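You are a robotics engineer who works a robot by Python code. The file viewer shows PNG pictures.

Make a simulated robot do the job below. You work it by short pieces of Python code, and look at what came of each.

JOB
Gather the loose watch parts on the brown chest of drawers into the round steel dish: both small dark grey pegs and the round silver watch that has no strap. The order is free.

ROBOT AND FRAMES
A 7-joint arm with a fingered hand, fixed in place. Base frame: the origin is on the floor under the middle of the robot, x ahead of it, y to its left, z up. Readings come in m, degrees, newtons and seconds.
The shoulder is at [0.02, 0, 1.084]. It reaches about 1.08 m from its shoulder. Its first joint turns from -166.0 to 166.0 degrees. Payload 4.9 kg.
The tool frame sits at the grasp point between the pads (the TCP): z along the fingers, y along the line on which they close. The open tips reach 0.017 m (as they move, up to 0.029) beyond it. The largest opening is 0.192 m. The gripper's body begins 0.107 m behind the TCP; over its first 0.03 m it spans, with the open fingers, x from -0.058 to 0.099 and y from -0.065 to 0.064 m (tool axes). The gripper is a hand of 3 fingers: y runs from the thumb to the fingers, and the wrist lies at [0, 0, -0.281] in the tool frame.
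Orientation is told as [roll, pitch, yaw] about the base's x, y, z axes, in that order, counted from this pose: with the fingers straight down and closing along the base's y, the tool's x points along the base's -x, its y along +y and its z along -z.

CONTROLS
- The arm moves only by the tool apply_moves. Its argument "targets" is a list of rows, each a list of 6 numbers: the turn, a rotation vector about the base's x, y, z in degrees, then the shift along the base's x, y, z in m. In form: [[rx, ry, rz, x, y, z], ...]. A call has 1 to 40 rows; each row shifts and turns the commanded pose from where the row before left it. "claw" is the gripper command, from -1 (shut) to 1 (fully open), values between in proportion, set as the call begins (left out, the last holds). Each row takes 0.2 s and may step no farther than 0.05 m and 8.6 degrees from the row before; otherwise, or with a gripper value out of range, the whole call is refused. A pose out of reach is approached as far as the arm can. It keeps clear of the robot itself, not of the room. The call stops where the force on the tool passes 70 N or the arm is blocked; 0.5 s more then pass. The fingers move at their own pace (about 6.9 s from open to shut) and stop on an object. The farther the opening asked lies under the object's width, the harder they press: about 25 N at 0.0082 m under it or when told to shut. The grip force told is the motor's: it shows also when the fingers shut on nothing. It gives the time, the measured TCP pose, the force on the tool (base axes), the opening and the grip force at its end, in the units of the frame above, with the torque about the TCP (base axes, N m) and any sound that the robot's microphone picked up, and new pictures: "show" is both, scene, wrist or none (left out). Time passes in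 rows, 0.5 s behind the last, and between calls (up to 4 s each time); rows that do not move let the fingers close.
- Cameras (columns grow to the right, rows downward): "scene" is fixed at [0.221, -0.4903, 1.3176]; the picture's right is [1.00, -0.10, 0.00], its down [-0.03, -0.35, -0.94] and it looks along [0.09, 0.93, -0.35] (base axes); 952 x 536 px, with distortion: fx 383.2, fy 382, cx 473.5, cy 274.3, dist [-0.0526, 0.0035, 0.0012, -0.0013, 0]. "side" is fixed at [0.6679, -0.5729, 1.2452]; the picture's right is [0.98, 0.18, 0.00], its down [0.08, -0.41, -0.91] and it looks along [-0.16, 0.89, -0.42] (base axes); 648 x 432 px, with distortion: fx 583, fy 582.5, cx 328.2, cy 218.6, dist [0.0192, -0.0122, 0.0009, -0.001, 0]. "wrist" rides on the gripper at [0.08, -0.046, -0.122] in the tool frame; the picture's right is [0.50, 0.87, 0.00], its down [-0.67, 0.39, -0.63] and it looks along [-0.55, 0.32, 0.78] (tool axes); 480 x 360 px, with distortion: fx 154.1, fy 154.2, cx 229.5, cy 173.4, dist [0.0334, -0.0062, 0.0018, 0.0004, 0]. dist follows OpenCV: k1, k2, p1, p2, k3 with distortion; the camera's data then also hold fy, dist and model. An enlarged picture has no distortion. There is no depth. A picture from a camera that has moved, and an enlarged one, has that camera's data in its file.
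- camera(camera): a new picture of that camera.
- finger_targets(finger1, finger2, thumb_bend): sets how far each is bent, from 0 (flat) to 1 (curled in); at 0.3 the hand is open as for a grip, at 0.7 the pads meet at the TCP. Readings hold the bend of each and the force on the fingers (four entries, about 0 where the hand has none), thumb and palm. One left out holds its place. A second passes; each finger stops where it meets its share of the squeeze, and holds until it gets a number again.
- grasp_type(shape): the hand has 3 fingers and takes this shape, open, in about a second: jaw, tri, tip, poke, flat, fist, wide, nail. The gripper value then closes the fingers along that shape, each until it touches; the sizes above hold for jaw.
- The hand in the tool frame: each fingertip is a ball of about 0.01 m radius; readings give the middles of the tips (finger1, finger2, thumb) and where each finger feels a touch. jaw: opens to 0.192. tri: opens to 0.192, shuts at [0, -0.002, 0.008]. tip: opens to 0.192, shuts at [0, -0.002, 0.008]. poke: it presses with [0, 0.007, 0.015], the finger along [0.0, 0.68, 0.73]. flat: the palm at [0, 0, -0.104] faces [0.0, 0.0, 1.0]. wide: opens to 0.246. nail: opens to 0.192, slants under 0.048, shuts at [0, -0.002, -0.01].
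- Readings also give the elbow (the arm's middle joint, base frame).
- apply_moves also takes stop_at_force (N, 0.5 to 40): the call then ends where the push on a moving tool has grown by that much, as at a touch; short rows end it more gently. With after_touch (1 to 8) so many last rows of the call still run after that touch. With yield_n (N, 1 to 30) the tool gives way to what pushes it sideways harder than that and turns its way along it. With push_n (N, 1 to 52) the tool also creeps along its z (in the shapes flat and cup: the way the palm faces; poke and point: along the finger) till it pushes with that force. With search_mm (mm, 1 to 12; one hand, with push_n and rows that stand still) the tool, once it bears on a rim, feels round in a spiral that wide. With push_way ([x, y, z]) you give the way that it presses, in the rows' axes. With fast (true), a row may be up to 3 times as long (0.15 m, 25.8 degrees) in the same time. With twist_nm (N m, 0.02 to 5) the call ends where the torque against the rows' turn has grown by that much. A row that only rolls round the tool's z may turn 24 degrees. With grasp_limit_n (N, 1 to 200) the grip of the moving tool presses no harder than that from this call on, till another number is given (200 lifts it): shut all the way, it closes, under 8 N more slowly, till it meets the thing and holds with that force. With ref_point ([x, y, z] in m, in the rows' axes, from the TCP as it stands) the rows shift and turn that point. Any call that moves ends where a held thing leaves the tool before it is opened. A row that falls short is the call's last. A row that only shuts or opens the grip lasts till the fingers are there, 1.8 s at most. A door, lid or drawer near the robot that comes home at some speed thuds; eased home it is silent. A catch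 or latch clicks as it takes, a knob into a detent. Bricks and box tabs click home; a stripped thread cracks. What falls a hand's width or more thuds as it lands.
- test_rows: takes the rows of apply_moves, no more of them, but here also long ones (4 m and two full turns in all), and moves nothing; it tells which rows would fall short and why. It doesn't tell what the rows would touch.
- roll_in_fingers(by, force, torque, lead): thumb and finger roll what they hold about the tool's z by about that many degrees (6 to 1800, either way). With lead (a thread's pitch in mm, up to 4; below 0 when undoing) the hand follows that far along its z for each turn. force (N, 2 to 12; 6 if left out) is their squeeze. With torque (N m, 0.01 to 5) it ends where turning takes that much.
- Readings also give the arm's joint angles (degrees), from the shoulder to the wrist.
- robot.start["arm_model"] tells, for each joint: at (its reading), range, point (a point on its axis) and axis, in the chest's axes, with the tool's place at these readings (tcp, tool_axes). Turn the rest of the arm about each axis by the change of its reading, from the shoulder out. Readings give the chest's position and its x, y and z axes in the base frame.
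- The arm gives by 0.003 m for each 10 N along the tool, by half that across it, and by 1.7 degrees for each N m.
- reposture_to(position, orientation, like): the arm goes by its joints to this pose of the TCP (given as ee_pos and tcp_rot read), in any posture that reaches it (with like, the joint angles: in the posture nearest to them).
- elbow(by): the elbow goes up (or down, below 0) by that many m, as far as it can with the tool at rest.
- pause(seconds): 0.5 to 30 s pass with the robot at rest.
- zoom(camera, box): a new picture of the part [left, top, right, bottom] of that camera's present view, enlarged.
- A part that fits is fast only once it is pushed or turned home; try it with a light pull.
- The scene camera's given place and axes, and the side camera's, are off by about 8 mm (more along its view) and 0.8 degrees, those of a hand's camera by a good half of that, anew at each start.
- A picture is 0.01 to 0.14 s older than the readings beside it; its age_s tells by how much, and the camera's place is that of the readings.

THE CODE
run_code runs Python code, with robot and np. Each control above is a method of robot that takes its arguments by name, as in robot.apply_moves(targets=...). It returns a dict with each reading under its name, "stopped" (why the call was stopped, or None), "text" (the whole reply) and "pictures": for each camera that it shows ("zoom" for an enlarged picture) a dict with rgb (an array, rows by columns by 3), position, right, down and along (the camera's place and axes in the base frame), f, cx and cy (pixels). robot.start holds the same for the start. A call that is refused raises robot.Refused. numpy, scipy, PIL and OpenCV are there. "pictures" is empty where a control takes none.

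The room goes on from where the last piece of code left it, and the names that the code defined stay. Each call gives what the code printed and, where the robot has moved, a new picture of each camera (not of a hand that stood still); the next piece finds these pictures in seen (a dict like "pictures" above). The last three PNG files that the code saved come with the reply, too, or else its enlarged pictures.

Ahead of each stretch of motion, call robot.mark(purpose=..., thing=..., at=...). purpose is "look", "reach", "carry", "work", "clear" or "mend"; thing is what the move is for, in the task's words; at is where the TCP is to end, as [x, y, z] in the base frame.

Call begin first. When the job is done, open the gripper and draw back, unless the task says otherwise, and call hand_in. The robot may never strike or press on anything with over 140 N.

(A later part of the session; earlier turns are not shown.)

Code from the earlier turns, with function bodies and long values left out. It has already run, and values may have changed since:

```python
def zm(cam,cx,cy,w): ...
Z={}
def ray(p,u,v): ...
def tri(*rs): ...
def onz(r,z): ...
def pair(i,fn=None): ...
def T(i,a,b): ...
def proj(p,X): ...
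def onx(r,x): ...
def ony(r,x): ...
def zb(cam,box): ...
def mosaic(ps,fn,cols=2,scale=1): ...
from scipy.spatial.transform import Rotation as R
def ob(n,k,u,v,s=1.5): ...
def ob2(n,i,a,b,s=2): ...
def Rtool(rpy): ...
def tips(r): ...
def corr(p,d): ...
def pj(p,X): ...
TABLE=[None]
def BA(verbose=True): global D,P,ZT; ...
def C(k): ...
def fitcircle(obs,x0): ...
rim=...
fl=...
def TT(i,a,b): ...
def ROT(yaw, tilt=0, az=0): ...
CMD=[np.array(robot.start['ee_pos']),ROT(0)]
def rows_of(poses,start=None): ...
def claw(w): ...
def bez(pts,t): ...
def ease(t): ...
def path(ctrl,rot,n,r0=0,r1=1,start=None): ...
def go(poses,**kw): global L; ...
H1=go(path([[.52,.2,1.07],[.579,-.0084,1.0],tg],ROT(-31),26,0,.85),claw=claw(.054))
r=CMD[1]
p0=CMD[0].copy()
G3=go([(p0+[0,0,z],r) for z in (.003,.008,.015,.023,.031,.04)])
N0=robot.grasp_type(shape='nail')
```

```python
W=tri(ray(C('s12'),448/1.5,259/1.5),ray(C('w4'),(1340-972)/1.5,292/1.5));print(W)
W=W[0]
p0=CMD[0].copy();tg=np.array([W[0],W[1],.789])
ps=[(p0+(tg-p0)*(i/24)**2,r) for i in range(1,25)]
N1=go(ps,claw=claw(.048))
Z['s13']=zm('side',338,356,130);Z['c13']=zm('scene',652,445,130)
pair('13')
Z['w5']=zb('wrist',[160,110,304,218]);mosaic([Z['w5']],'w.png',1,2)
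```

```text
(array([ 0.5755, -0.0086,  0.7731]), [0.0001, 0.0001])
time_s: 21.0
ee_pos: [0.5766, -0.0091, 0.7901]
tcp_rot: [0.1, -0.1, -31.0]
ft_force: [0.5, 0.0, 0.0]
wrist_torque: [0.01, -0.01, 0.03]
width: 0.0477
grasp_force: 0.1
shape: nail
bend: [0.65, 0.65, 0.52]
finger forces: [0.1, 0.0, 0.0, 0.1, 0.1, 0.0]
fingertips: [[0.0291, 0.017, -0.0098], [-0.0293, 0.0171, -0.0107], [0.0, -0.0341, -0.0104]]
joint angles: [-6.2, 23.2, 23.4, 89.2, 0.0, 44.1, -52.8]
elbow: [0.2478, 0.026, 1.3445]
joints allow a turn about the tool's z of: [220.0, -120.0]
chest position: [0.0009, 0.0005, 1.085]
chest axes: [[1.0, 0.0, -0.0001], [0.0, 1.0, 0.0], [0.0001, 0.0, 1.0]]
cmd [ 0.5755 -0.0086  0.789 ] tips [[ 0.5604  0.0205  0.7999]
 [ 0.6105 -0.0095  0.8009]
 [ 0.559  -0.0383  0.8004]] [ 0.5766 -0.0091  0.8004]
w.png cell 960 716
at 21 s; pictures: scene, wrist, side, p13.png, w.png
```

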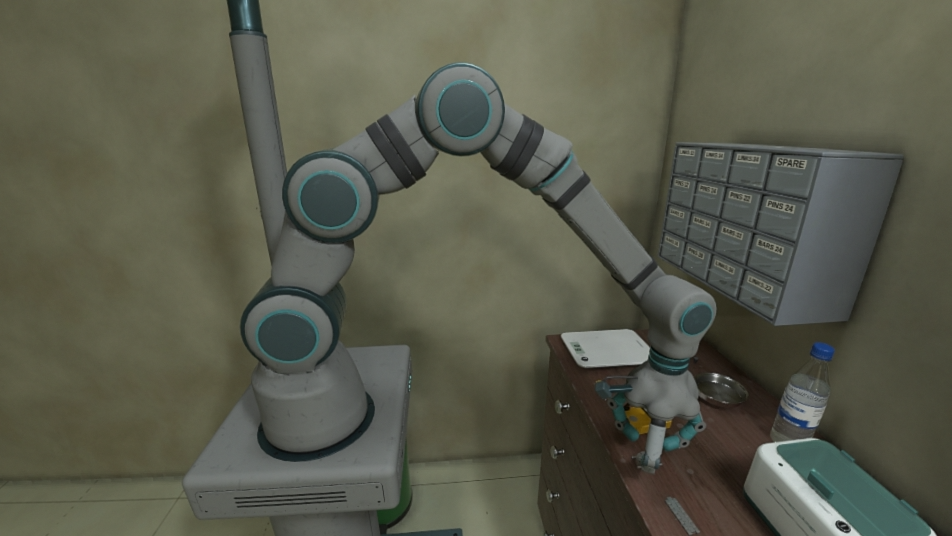

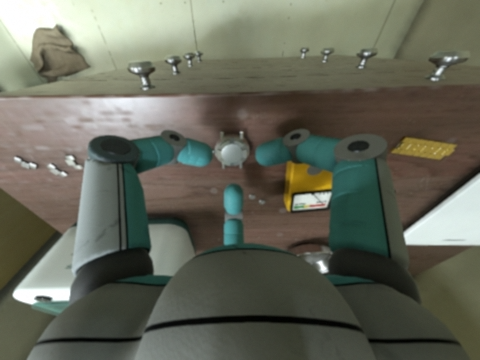

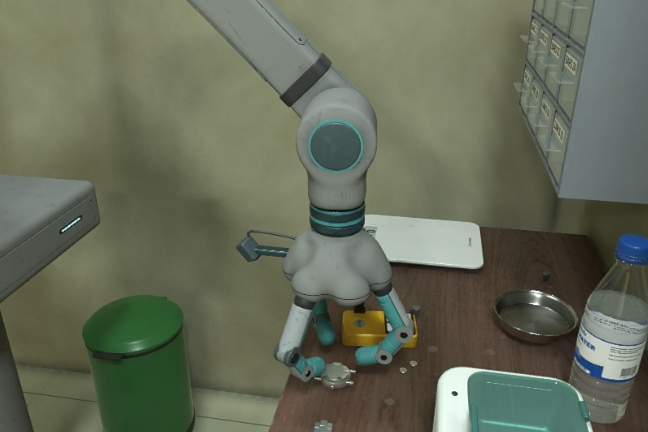

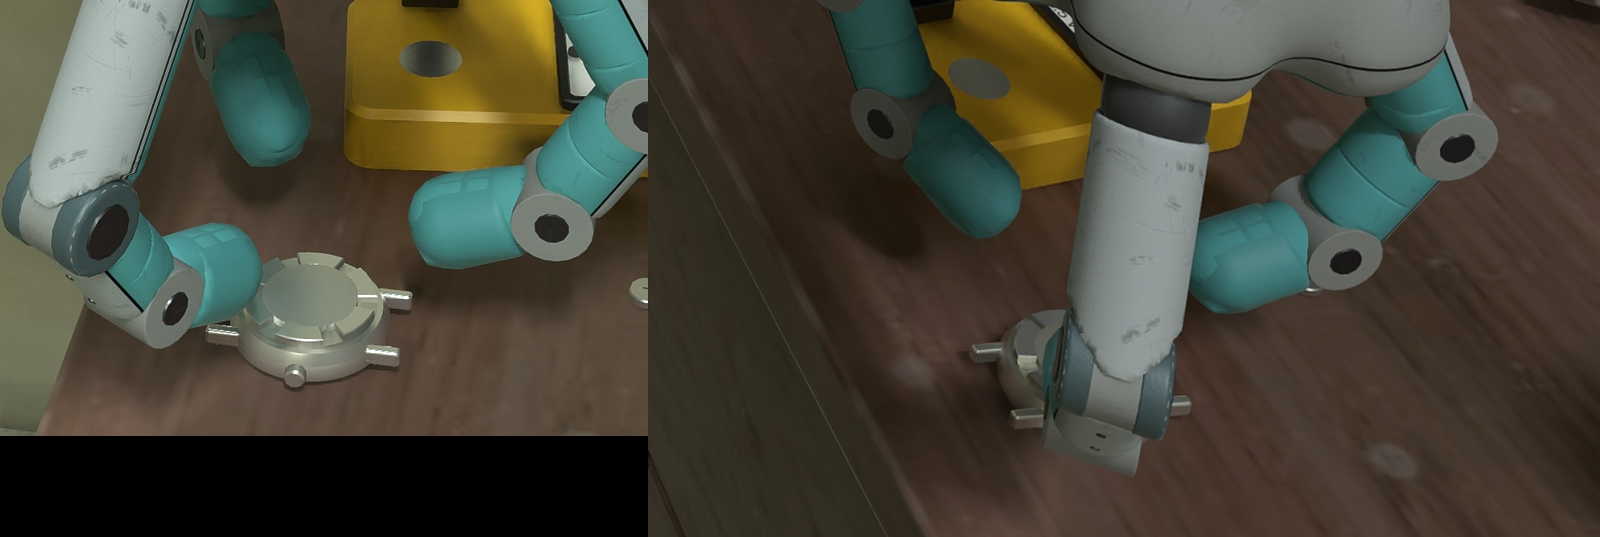

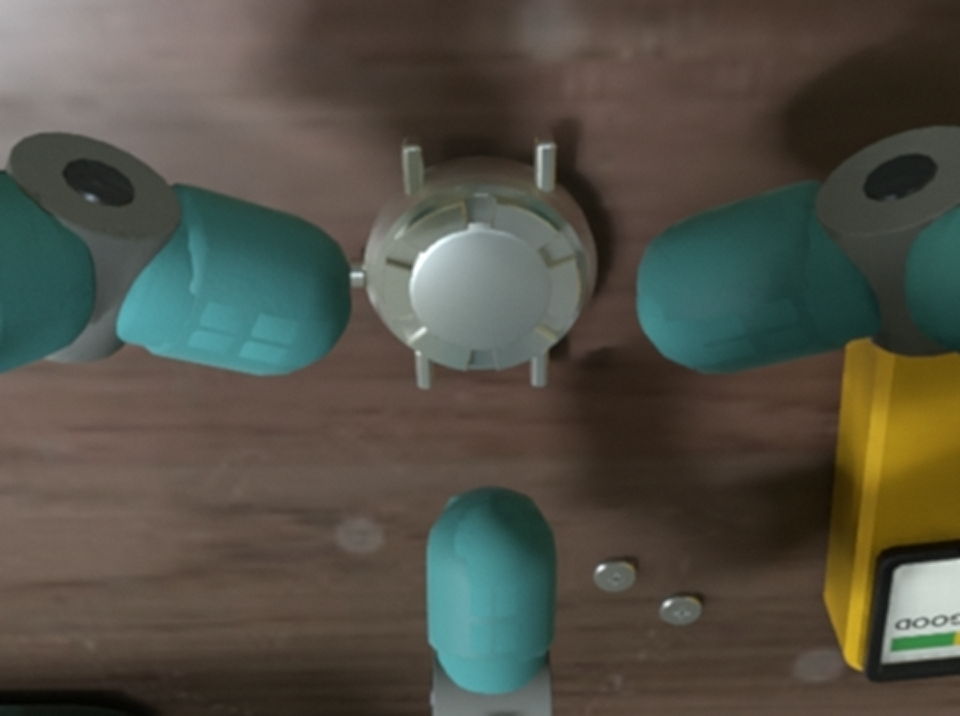

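```python
p0=CMD[0].copy()
ps=[(p0+[0,0,-.005*i],r) for i in range(1,5)]
ps+=[(ps[-1][0]+[0,0,-.0015*i],r) for i in range(1,10)]
N2=go(ps,stop_at_force=3)
CMD[0][2]=N2['ee_pos'][2]
Z['s14']=zm('side',338,372,110);Z['c14']=zm('scene',650,458,110)
pair('14')
Z['w6']=zb('wrist',[160,120,304,228]);mosaic([Z['w6']],'w.png',1,2)
```

```text
time_s: 24.1
ee_pos: [0.5771, -0.0079, 0.7601]
tcp_rot: [0.2, -0.1, -31.0]
ft_force: [0.0, 0.2, 1.2]
wrist_torque: [0.0, 0.0, -0.03]
width: 0.0482
grasp_force: 0.1
shape: nail
bend: [0.65, 0.65, 0.52]
finger forces: [0.5, 0.2, 0.0, 0.0, 0.2, 0.0]
fingertips: [[0.0291, 0.017, -0.0098], [-0.0293, 0.0171, -0.0107], [0.0, -0.0341, -0.0104]]
touch: [[0.0282, 0.0162, -0.0015], [-0.0269, 0.0174, -0.0012], -]
joint angles: [-6.2, 26.0, 24.6, 88.0, 0.0, 41.3, -52.8]
elbow: [0.2624, 0.0274, 1.3349]
joints allow a turn about the tool's z of: [220.0, -120.0]
chest position: [0.0009, 0.0005, 1.085]
chest axes: [[1.0, 0.0, -0.0001], [0.0, 1.0, 0.0], [0.0001, 0.0, 1.0]]
stopped in row 13: the force on the tool changed by as much as was asked; the commanded pose now lies on the row's line, as far along as the tool got
cmd [ 0.5755 -0.0086  0.7555] tips [[ 0.5609  0.0216  0.7699]
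 [ 0.611  -0.0084  0.7709]
 [ 0.5595 -0.0372  0.7704]] [ 0.5771 -0.008   0.7704]
w.png cell 960 716
at 24 s; pictures: scene, wrist, side, p14.png, w.png
```

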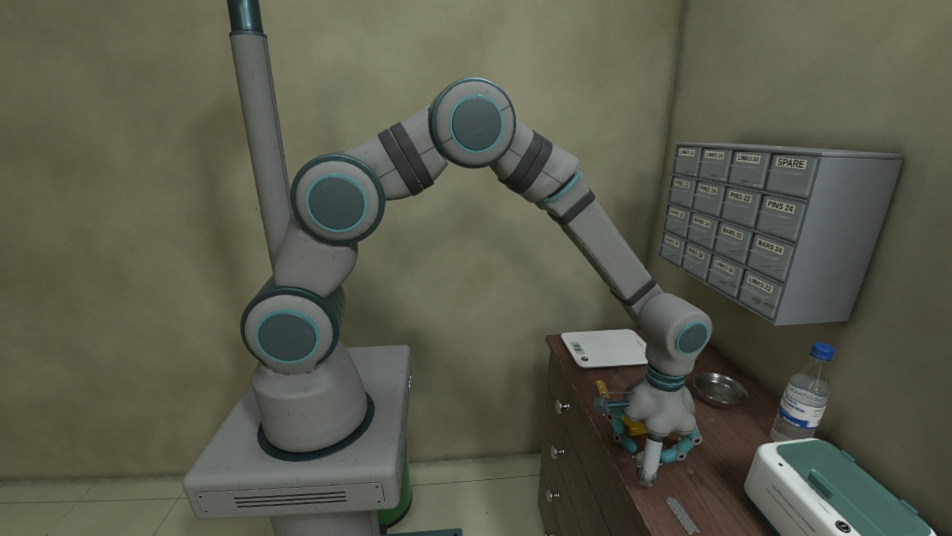

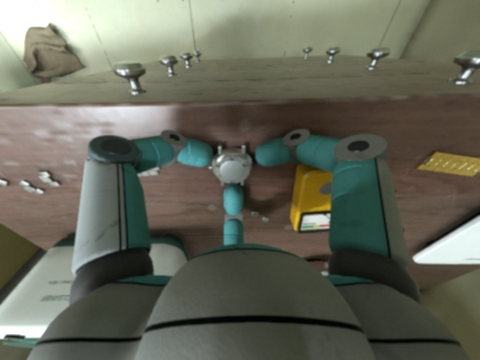

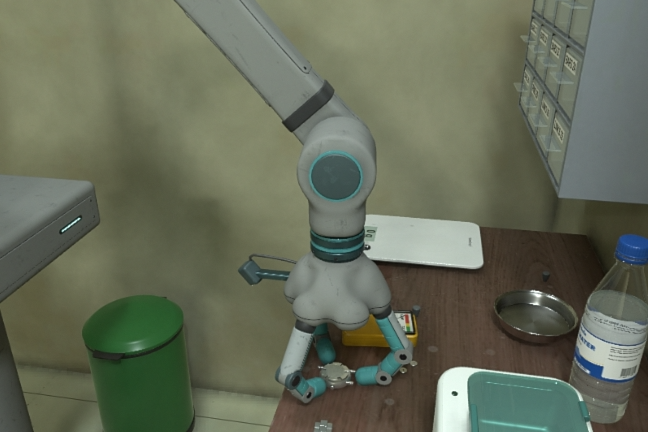

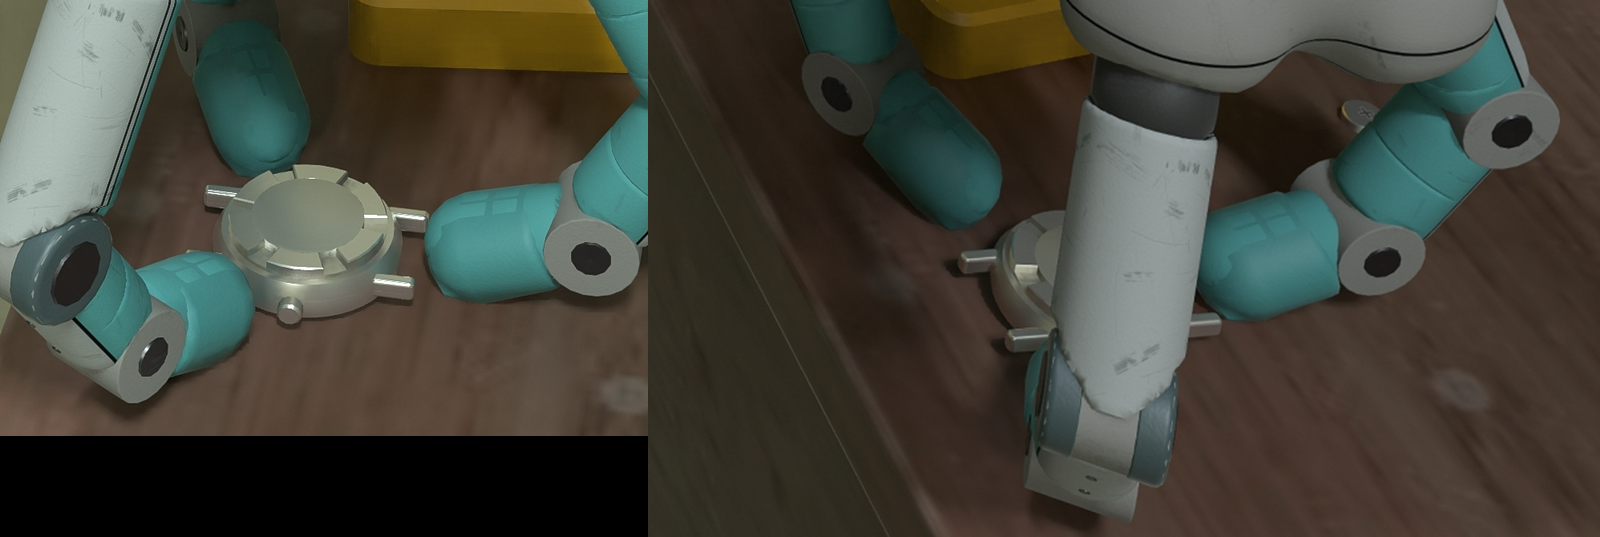

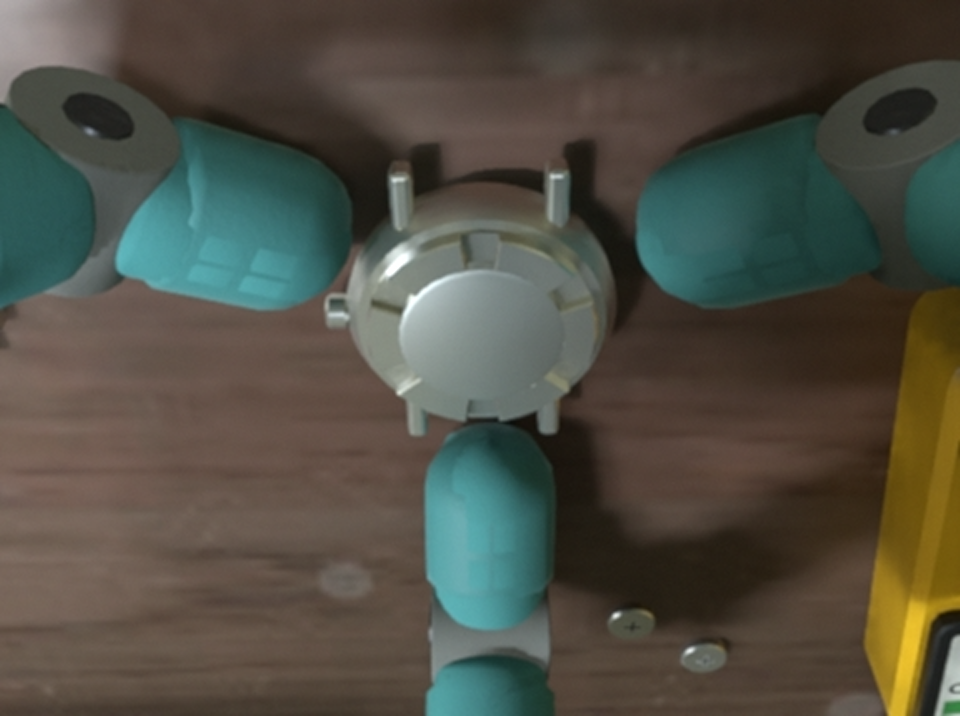

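```python
p0=CMD[0].copy()
N3=go([(p0,r)]*5,claw=-1,grasp_limit_n=8,push_n=3)
Z['s14']=zm('side',338,372,110);Z['c14']=zm('scene',650,458,110)
pair('14')
Z['w6b']=zb('wrist',[160,120,304,228]);mosaic([Z['w6b']],'w.png',1,2)
```

```text
time_s: 26.1
ee_pos: [0.5759, -0.0075, 0.7594]
tcp_rot: [0.1, -0.1, -31.0]
ft_force: [-0.9, 0.0, 3.4]
mean force: [0.29, -0.18, 2.2]
wrist_torque: [0.02, 0.0, -0.03]
width: 0.0351
grasp_force: 8.0
shape: nail
bend: [0.7, 0.7, 0.55]
finger forces: [6.3, 7.4, 0.0, 0.1, 6.3, 0.0]
fingertips: [[0.0215, 0.0116, -0.0111], [-0.0221, 0.0128, -0.0108], [0.0004, -0.0277, -0.0108]]
touch: [[0.0165, 0.0088, -0.0078], [-0.0161, 0.0104, -0.0085], [0.0005, -0.0213, -0.0095]]
joint angles: [-6.2, 26.1, 24.6, 88.0, 0.0, 41.2, -52.7]
elbow: [0.2629, 0.0271, 1.3323]
joints allow a turn about the tool's z of: [220.0, -120.0]
chest position: [0.0008, 0.0005, 1.085]
chest axes: [[1.0, 0.0, 0.0], [0.0, 1.0, 0.0], [0.0, 0.0, 1.0]]
cmd [ 0.5755 -0.0086  0.7601] tips [[ 0.5634  0.0135  0.7705]
 [ 0.6014 -0.0079  0.7703]
 [ 0.5613 -0.031   0.7702]] [ 0.5754 -0.0085  0.7703]
w.png cell 960 716
at 26 s; pictures: scene, wrist, side, p14.png, w.png
```

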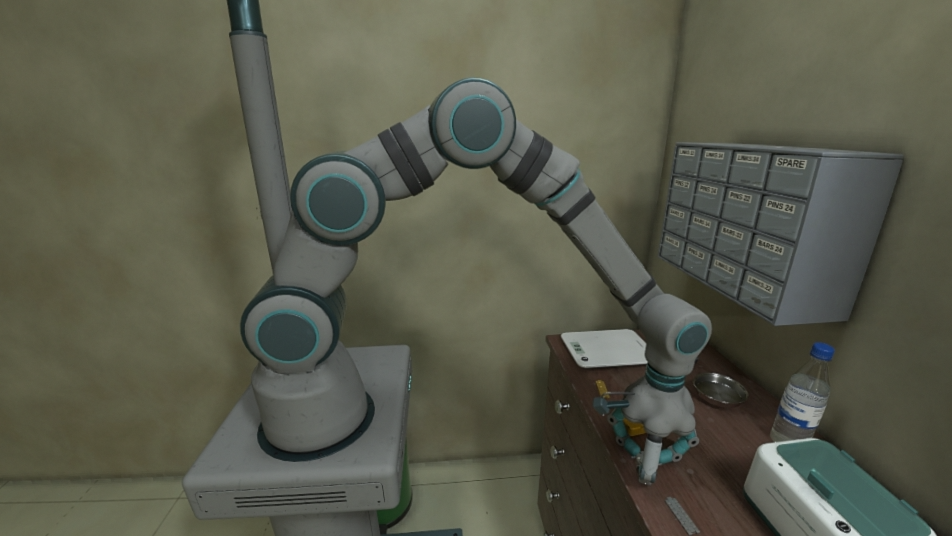

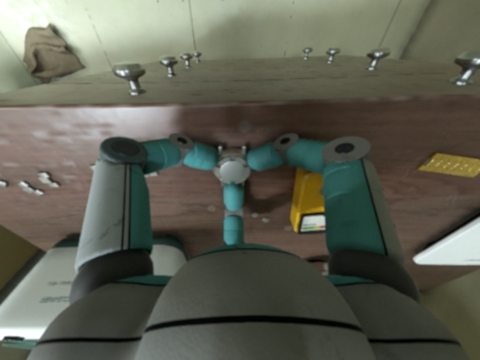

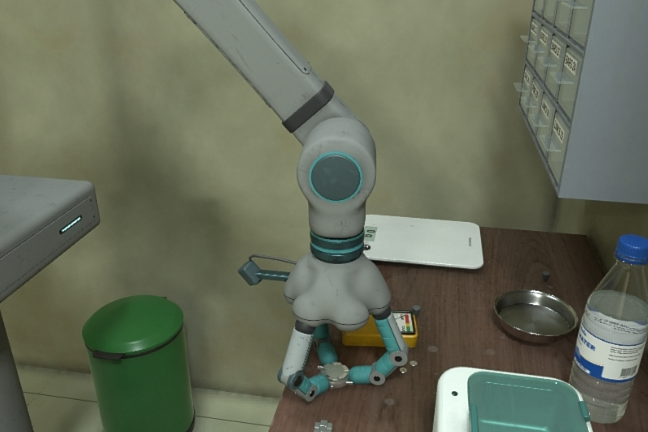

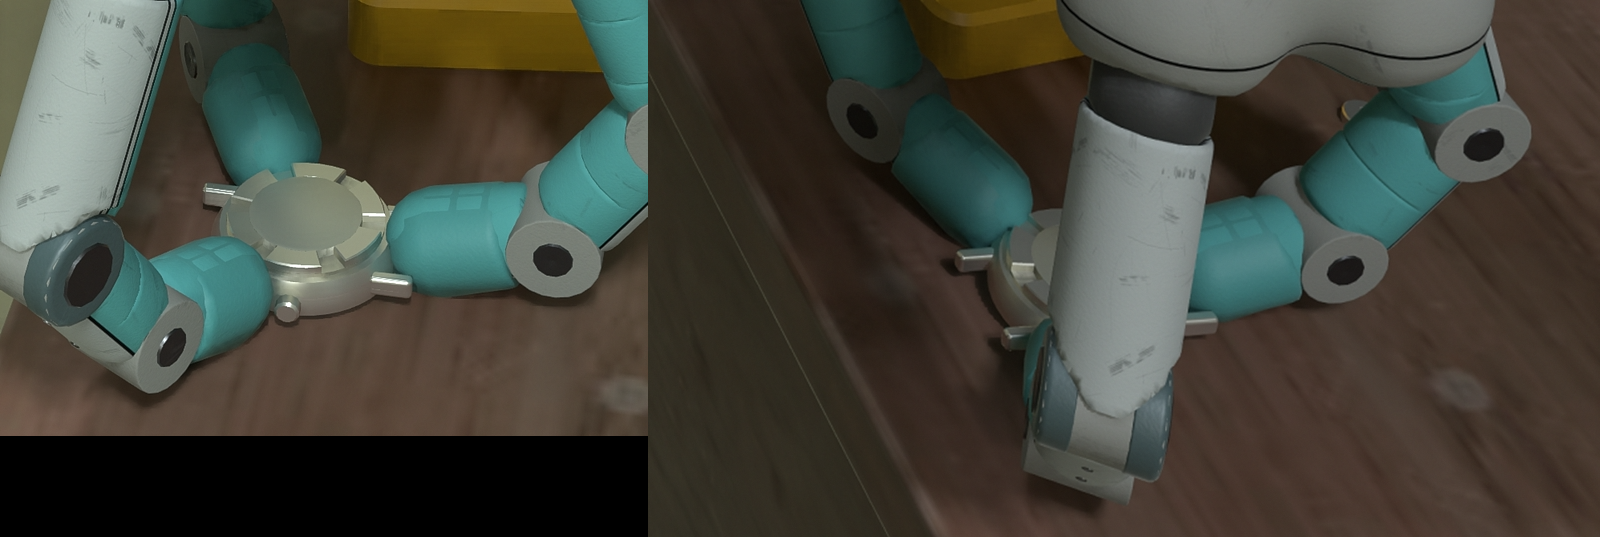

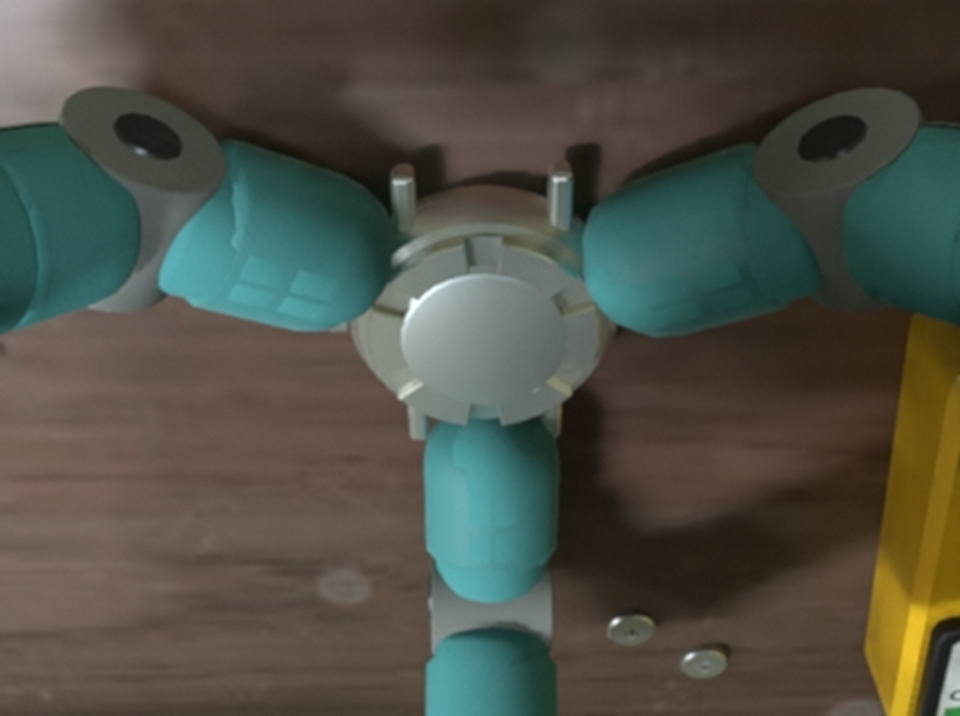

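```python
robot.mark(purpose='carry',thing='round silver watch',at=[.824,.143,.80])
CMD[0][2]=.7588
p0=CMD[0].copy()
N4=go([(p0+[0,0,z],r) for z in (.003,.008,.015,.023,.031)])
Z['s15']=zm('side',338,356,110);Z['c15']=zm('scene',652,445,110)
pair('15')
Z['w7']=zb('wrist',[160,120,304,228]);mosaic([Z['w7']],'w.png',1,2)
```

```text
time_s: 27.4
ee_pos: [0.5762, -0.0092, 0.7885]
tcp_rot: [0.1, -0.1, -31.0]
ft_force: [-0.2, -0.1, -0.4]
wrist_torque: [0.01, -0.02, 0.01]
width: 0.0343
grasp_force: 8.4
shape: nail
bend: [0.7, 0.7, 0.55]
finger forces: [4.5, 5.5, 0.1, 0.1, 4.1, 0.0]
fingertips: [[0.0215, 0.0116, -0.0111], [-0.0221, 0.0128, -0.0108], [0.0002, -0.0275, -0.0111]]
touch: [[0.016, 0.0092, -0.0035], [-0.016, 0.0091, -0.0072], [-0.001, -0.0216, -0.0035]]
joint angles: [-6.1, 23.3, 23.6, 89.1, 0.0, 44.0, -52.8]
elbow: [0.2503, 0.029, 1.3448]
joints allow a turn about the tool's z of: [220.0, -120.0]
chest position: [0.0009, 0.0005, 1.085]
chest axes: [[1.0, 0.0, -0.0001], [0.0, 1.0, 0.0], [0.0001, 0.0, 1.0]]
cmd [ 0.5755 -0.0086  0.7898] tips [[ 0.5637  0.0118  0.7996]
 [ 0.6017 -0.0096  0.7994]
 [ 0.5618 -0.0327  0.7996]] [ 0.5758 -0.0102  0.7995]
w.png cell 960 716
at 27 s; pictures: scene, wrist, side, p15.png, w.png
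```

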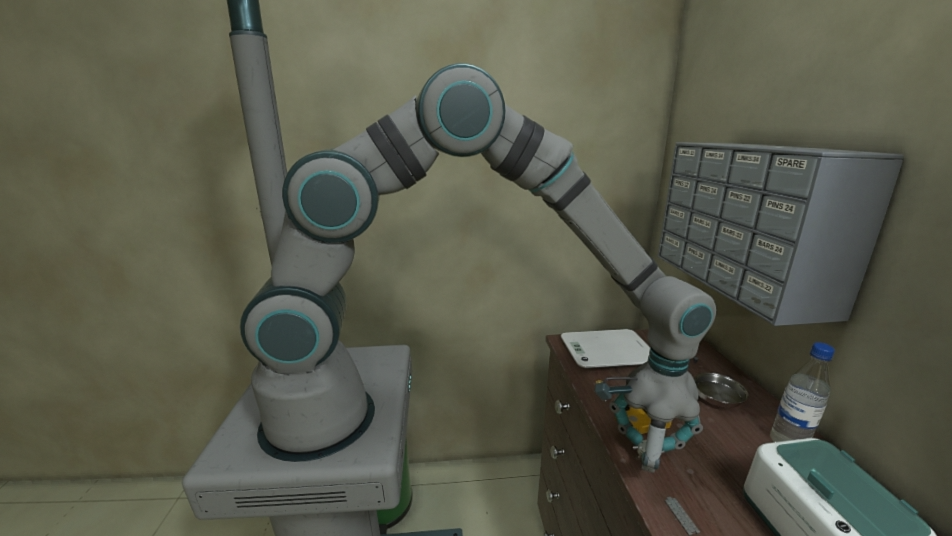

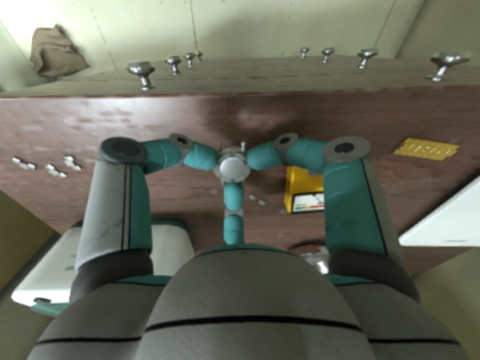

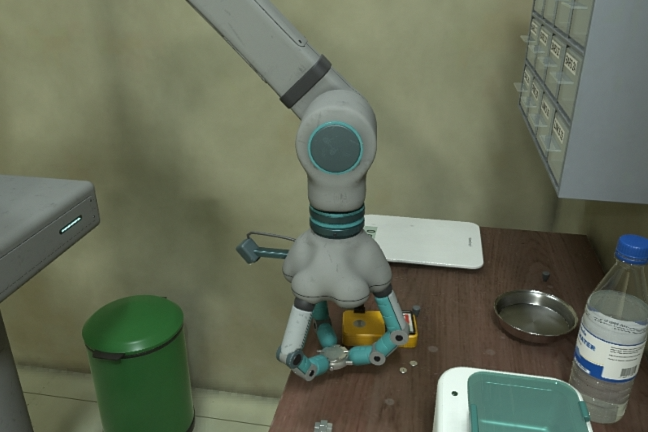

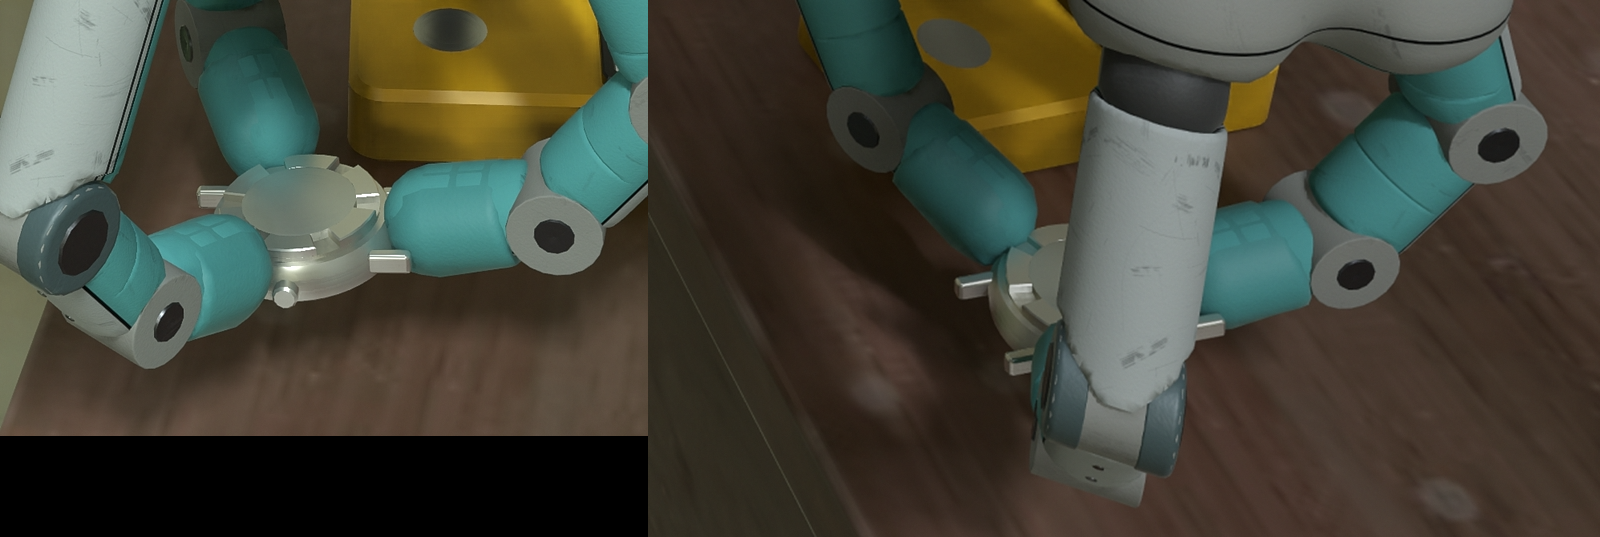

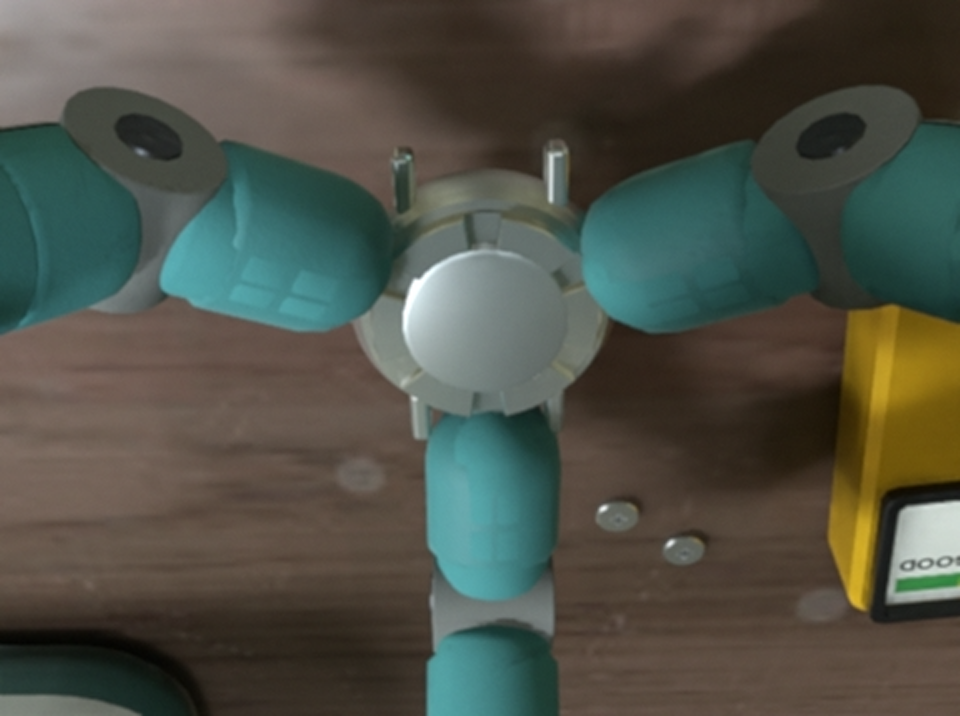

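```python
TABLE[0]=.7610;BA(False)
rim=[x for i,x in enumerate(rim) if i!=12] if len(rim)==14 else rim
RIM=fitcircle(rim,[.83,.15,.78,.05]);FL=fitcircle(fl,[.83,.15,.77,.045]);print(RIM,FL,ZT,P['cabN'],P['cabF'])
print([round(float(np.linalg.norm(onz(ray(C(k),u,v),RIM[0][2])[:2]-RIM[0][:2])),4) for k,u,v in rim])
def tool(X,L): return Rtool(L['tcp_rot']).T@(X-L['ee_pos'])
for i,a,b,l in [('15',(554,236),(1356,275),N4),('13',(551,228),(1346,261),N1),('13',(643,116),(1457,148),N1),('8',(572,158),(1356,201),H1),('8',(641,15),(1445,76),H1)]:
    q=tool(TT(i,a,b)[0],l);print(i,q@[-.866,.5,0],q@[.5,.866,0],q[2])
for uv in [(345,281),(388,281),(257,101),(388,78),(424,78)]: print(ony(ray(C('s6'),*uv),.072 if uv[0]>300 else .36))
```

```text
(array([0.8262, 0.1434, 0.7895, 0.0551]), np.float64(0.0022229128080779453)) (array([0.8264, 0.1426, 0.7742, 0.0461]), np.float64(0.0007900411102565105)) 0.7608895660223951 [0.8059 0.0412 1.0009] [0.8072 0.4314 1.0006]
[0.0538, 0.0549, 0.0565, 0.0549, 0.0548, 0.0545, 0.0549, 0.0547, 0.054, 0.0553, 0.0556, 0.0551, 0.0573]
15 0.05001248376113469 -0.007865967527888975 -0.017848339313340296
13 0.05719227993030184 -0.007802815748711339 -0.01901046258138544
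13 0.0767790188092429 -0.010385325809616255 -0.055814345526434876
8 0.05454055063984531 -0.009410660097905251 -0.011284548255090461
8 0.06739567765256259 -0.012022890034849904 -0.051594434579581315
[0.7919 0.072  1.0415]
[0.8065 0.072  1.0424]
[0.7917 0.36   1.0423]
[0.7945 0.072  1.1146]
[0.8062 0.072  1.1151]
at 27 s; pictures: none, as the robot has not moved
```

```python
def hand_model(rho,shape):
    F=[];Bd=[]
    for k,a in enumerate(np.radians([30,150,270])):
        u=np.array([np.cos(a),np.sin(a),0]);z=np.array([0,0,1.])
        if shape=='nail': ch=[(rho,-.0108),(rho+.024,-.018 if k<2 else -.014),(rho*.8+.05,-.056 if k<2 else -.05),(.045,-.11)]
        else: ch=[(rho,.007),(rho+.019,-.011),(rho*.8+.039,-.052),(.045,-.11)]
        for (r0,z0),(r1,z1) in zip(ch[:-1],ch[1:]):
            for t in np.linspace(0,1,10):F.append([*(u*(r0+(r1-r0)*t)+z*(z0+(z1-z0)*t)),.0102])
        Bd.append([*(u*.045-z*.122),.021])
    Bd+=[[0,0,-.135,.047],[0,0,-.19,.03],[0,0,-.225,.04],[0,0,-.25,.04],[.084,-.048,-.13,.022]]
    return np.array(F),np.array(Bd)
def boxd(X,lo,hi): return np.linalg.norm(np.maximum(0,np.maximum(np.array(lo)-X,X-np.array(hi))),axis=1)
DC=np.array([.8263,.143])
def clear(p,rot,rho,shape):
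    M=rot.as_matrix()@np.diag([-1,1,-1]);F,Bd=hand_model(rho,shape);H=np.r_[F,Bd]
    X=H[:,:3]@M.T+p;rr=H[:,3]
    w=p+M@[0,0,-.281];az=np.arctan2(w[1],w[0]-.02);fa=np.array([np.cos(az)*.85,np.sin(az)*.85,-.53])
    ax=np.cross(fa,M[:,2]);ax/=np.linalg.norm(ax);e1=M[:,2];e2=np.cross(ax,e1)
    Wp=np.array([w+s*ax+q*(np.cos(a)*e1+np.sin(a)*e2) for s,q in ((-.04,.044),(.04,.044),(-.048,.028),(.048,.028)) for a in np.linspace(0,6.28,24)])
    X=np.r_[X,Wp];rr=np.r_[rr,np.zeros(len(Wp))]
    o={}
    o['cab']=min((boxd(X,[.806,.04,1.0],[1,.435,1.3])-rr).min(),(boxd(X,[.791,.06,1.033],[1,.42,1.3])-rr).min())
    rad=np.linalg.norm(X[:,:2]-DC,axis=1)
    o['rim']=(np.hypot(rad-.0535,np.maximum(0,X[:,2]-.7885))-.0018-rr).min()
    o['floor']=(np.hypot(np.maximum(0,rad-.05),np.maximum(0,X[:,2]-.7735))-rr).min()
    o['top']=(X[:,2]-rr).min()-.761
    Xt=R.from_euler('z',-9.5,degrees=True).apply(X-[.6195,.0945,0])
    o['tester']=min((boxd(Xt,[-.05,-.0295,.76],[.05,.0295,.783])-rr).min(),(boxd(X,[.583,.083,.76],[.6,.118,.832])-rr).min())
    o['bottle']=(np.hypot(np.maximum(0,np.linalg.norm(X[:,:2]-[.877,.002],axis=1)-.035),np.maximum(0,X[:,2]-.975))-rr).min()
    o['clean']=(boxd(X,[.685,-.35,.76],[.84,-.08,.875])-rr).min()
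    o['scale']=(boxd(X,[.55,.28,.76],[.775,.45,.783])-rr).min()
    return {k:round(float(v),4) for k,v in o.items()}
def clearpath(ps,rho,shape):
    cs=[clear(p,q,rho,shape) for p,q in ps];return {k:min(c[k] for c in cs) for k in cs[0]}
for x in (.815,.826,.835):
  for tl in (19,22,25):
    for z in np.arange(.775,.82,.001):
        c=clear(np.array([x,.143,z]),ROT(-31,tl,5),.032,'nail')
        if c['rim']>.002 and c['floor']>0:break
    print(x,tl,round(z,3),c)
```

```text
0.815 19 0.8 {'cab': 0.013, 'rim': 0.0027, 'floor': 0.0197, 'top': 0.0313, 'tester': 0.0816, 'bottle': 0.0866, 'clean': 0.1468, 'scale': 0.081}
0.815 22 0.801 {'cab': 0.0244, 'rim': 0.0022, 'floor': 0.0193, 'top': 0.0305, 'tester': 0.0745, 'bottle': 0.0866, 'clean': 0.1466, 'scale': 0.0807}
0.815 25 0.803 {'cab': 0.0354, 'rim': 0.0027, 'floor': 0.0197, 'top': 0.0306, 'tester': 0.0681, 'bottle': 0.0866, 'clean': 0.1465, 'scale': 0.0808}
0.826 19 0.8 {'cab': 0.003, 'rim': 0.0023, 'floor': 0.0193, 'top': 0.0313, 'tester': 0.0905, 'bottle': 0.079, 'clean': 0.1468, 'scale': 0.0815}
0.826 22 0.802 {'cab': 0.0138, 'rim': 0.0025, 'floor': 0.0196, 'top': 0.0315, 'tester': 0.0839, 'bottle': 0.0791, 'clean': 0.1466, 'scale': 0.0815}
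0.826 25 0.804 {'cab': 0.0248, 'rim': 0.0027, 'floor': 0.0199, 'top': 0.0316, 'tester': 0.0776, 'bottle': 0.079, 'clean': 0.1465, 'scale': 0.0814}
0.835 19 0.801 {'cab': -0.0052, 'rim': 0.003, 'floor': 0.02, 'top': 0.0323, 'tester': 0.0942, 'bottle': 0.0732, 'clean': 0.1468, 'scale': 0.0831}
0.835 22 0.802 {'cab': 0.0058, 'rim': 0.0022, 'floor': 0.0192, 'top': 0.0315, 'tester': 0.087, 'bottle': 0.0733, 'clean': 0.1466, 'scale': 0.0824}
0.835 25 0.804 {'cab': 0.0166, 'rim': 0.0023, 'floor': 0.0193, 'top': 0.0316, 'tester': 0.0807, 'bottle': 0.0732, 'clean': 0.1465, 'scale': 0.0822}
at 27 s; pictures: none, as the robot has not moved
```

```python
tg=[.821,.135,.806]
ps=path([[.60,-.005,.84],[.72,.03,.835],[.815,.13,.85],tg],ROT(-31,21,5),20,.1,.8)
c=clearpath(ps,.027,'nail');print(c)
assert min(c.values())>.004 and c['cab']>.011
robot.mark(purpose='carry',thing='round silver watch',at=[.821,.135,.799])
N5=go(ps)
Z['s16']=zm('side',528,300,160);Z['c16']=zm('scene',720,378,150)
pair('16')
Z['w8']=zb('wrist',[130,100,334,253]);mosaic([Z['w8']],'w.png',1,2)
```

```text
{'cab': 0.0128, 'rim': 0.0085, 'floor': 0.0256, 'top': 0.0337, 'tester': 0.021, 'bottle': 0.0565, 'clean': 0.0588, 'scale': 0.0943}
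time_s: 31.9
ee_pos: [0.8223, 0.1353, 0.8036]
tcp_rot: [12.7, -16.9, -33.1]
ft_force: [-1.3, -0.4, -0.2]
wrist_torque: [0.01, 0.0, -0.01]
width: 0.0339
grasp_force: 8.2
shape: nail
bend: [0.7, 0.7, 0.55]
finger forces: [5.3, 6.2, 0.0, 0.0, 4.3, 0.0]
fingertips: [[0.0205, 0.0132, -0.0109], [-0.0222, 0.0115, -0.0113], [0.0002, -0.0275, -0.0111]]
touch: [[0.0148, 0.0101, -0.0031], [-0.0156, 0.0091, -0.0077], [-0.002, -0.0208, -0.0035]]
joint angles: [-15.7, 50.9, 14.4, 54.7, -6.4, 39.3, -38.9]
elbow: [0.329, 0.0845, 1.2361]
joints allow a turn about the tool's z of: [210.0, -130.0]
chest position: [0.0009, 0.0006, 1.085]
chest axes: [[1.0, 0.0, -0.0001], [0.0, 1.0, -0.0001], [0.0001, 0.0001, 1.0]]
cmd [0.821 0.135 0.806] tips [[0.8083 0.1569 0.8106]
 [0.8416 0.1332 0.823 ]
 [0.805  0.1116 0.8081]] [0.8183 0.1339 0.8139]
w.png cell 960 716
at 32 s; pictures: scene, wrist, side, p16.png, w.png
```

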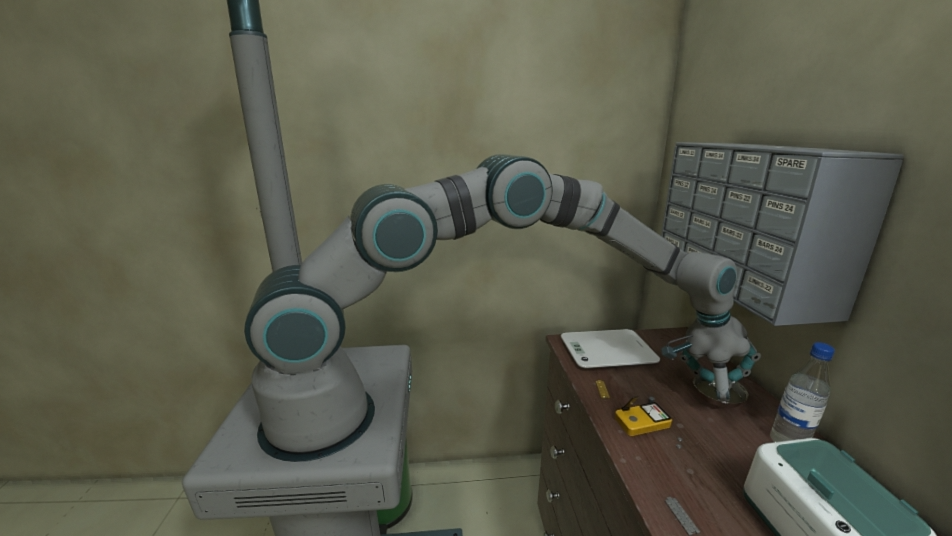

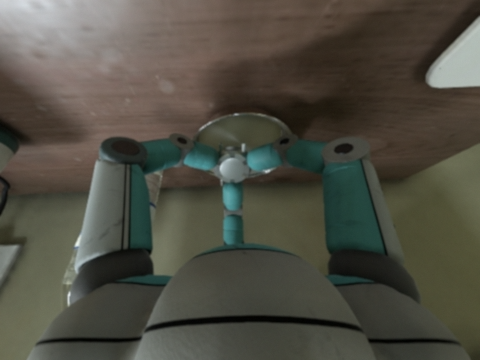

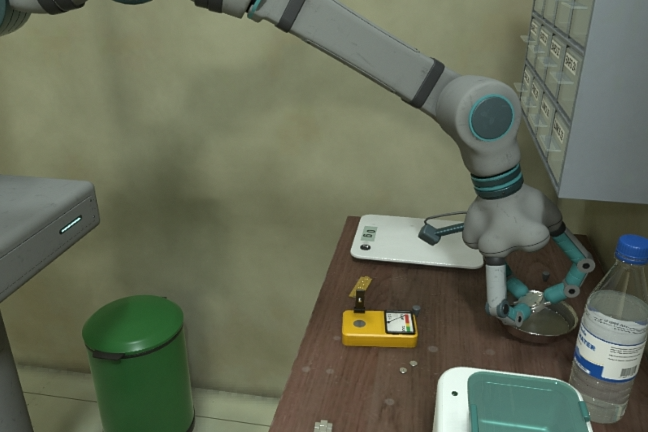

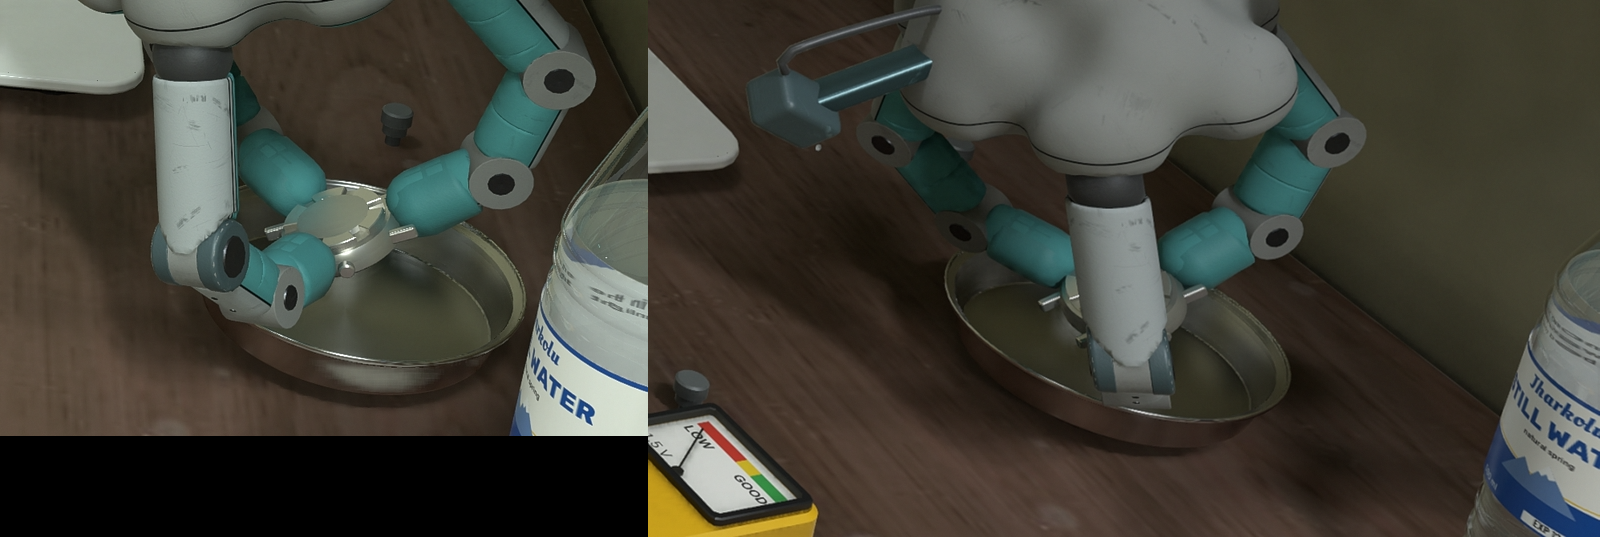

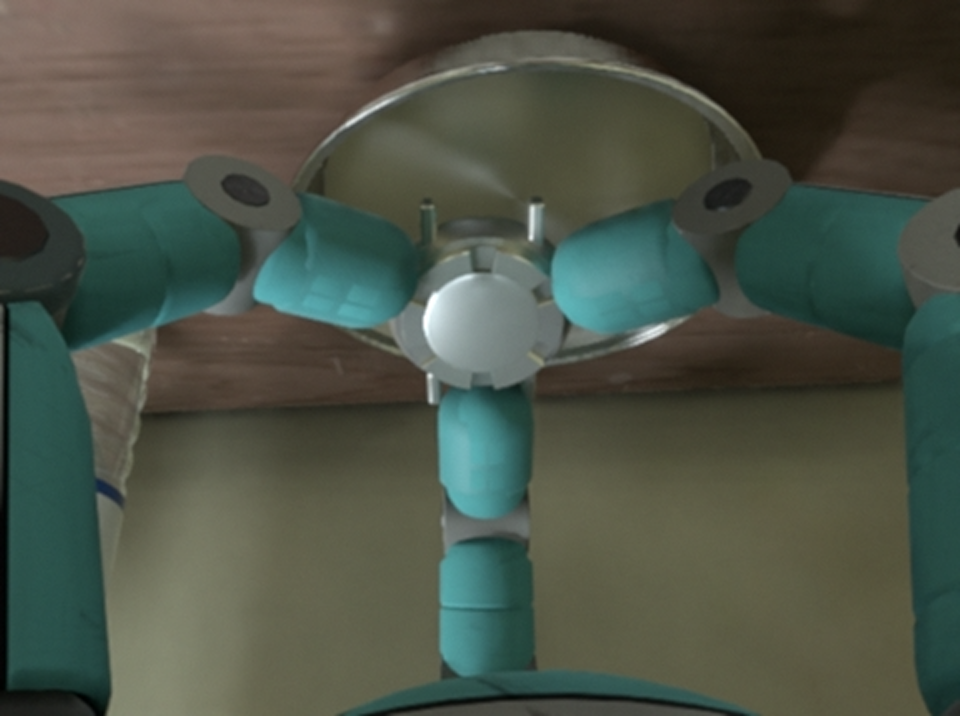

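```python
p0=CMD[0].copy();r=CMD[1]
N6=go([(p0+[0,0,-.002],r),(p0+[0,0,-.0035],r)])
robot.mark(purpose='clear',thing='round silver watch',at=[.821,.135,.80])
N7=go([(CMD[0],r)]*2,claw=claw(.047))
Z['s16']=zm('side',528,305,130);Z['c16']=zm('scene',720,382,120)
pair('16')
Z['w8b']=zb('wrist',[130,100,334,253]);mosaic([Z['w8b']],'w.png',1,2)
```

```text
time_s: 32.5
ee_pos: [0.8218, 0.136, 0.8024]
tcp_rot: [12.7, -16.9, -33.1]
ft_force: [-0.2, 0.1, -0.7]
wrist_torque: [-0.01, 0.01, -0.01]
width: 0.0339
grasp_force: 7.8
shape: nail
bend: [0.7, 0.7, 0.55]
finger forces: [5.6, 5.6, 0.0, 0.1, 4.2, 0.0]
fingertips: [[0.0218, 0.0124, -0.0108], [-0.0212, 0.0135, -0.0101], [0.0002, -0.0275, -0.0111]]
touch: [[0.0158, 0.0094, -0.0027], [-0.0156, 0.0096, -0.008], [-0.0012, -0.0214, -0.0043]]
joint angles: [-15.8, 51.0, 14.6, 54.8, -6.5, 39.0, -38.7]
elbow: [0.3303, 0.0861, 1.2376]
joints allow a turn about the tool's z of: [210.0, -130.0]
chest position: [0.0009, 0.0006, 1.085]
chest axes: [[1.0, 0.0, -0.0001], [0.0, 1.0, -0.0001], [0.0001, 0.0001, 1.0]]
cmd [0.821  0.135  0.8025] tips [[0.8064 0.1576 0.8088]
 [0.8416 0.1361 0.8208]
 [0.8045 0.1123 0.8069]] [0.8175 0.1354 0.8122]
time_s: 33.7
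ee_pos: [0.8221, 0.136, 0.8023]
tcp_rot: [12.7, -16.9, -33.1]
ft_force: [-0.7, 0.6, 0.3]
mean force: [0.03, -0.15, -0.09]
wrist_torque: [-0.03, 0.01, 0.0]
width: 0.0483
grasp_force: 0.1
shape: nail
bend: [0.65, 0.65, 0.53]
finger forces: [0.1, 0.0, 0.0, 0.0, 0.0, 0.0]
fingertips: [[0.0291, 0.0164, -0.0104], [-0.0289, 0.0173, -0.0114], [0.0, -0.0327, -0.0108]]
joint angles: [-15.8, 51.1, 14.6, 54.7, -6.4, 39.0, -38.8]
elbow: [0.3303, 0.0861, 1.2376]
joints allow a turn about the tool's z of: [210.0, -130.0]
chest position: [0.0009, 0.0006, 1.085]
chest axes: [[1.0, 0.0, -0.0001], [0.0, 1.0, -0.0001], [0.0001, 0.0001, 1.0]]
cmd [0.821  0.135  0.8025] tips [[0.8029 0.1649 0.807 ]
 [0.8495 0.1353 0.825 ]
 [0.8026 0.1078 0.8055]] [0.8183 0.136  0.8125]
w.png cell 960 716
at 34 s; pictures: scene, wrist, side, p16.png, w.png
```

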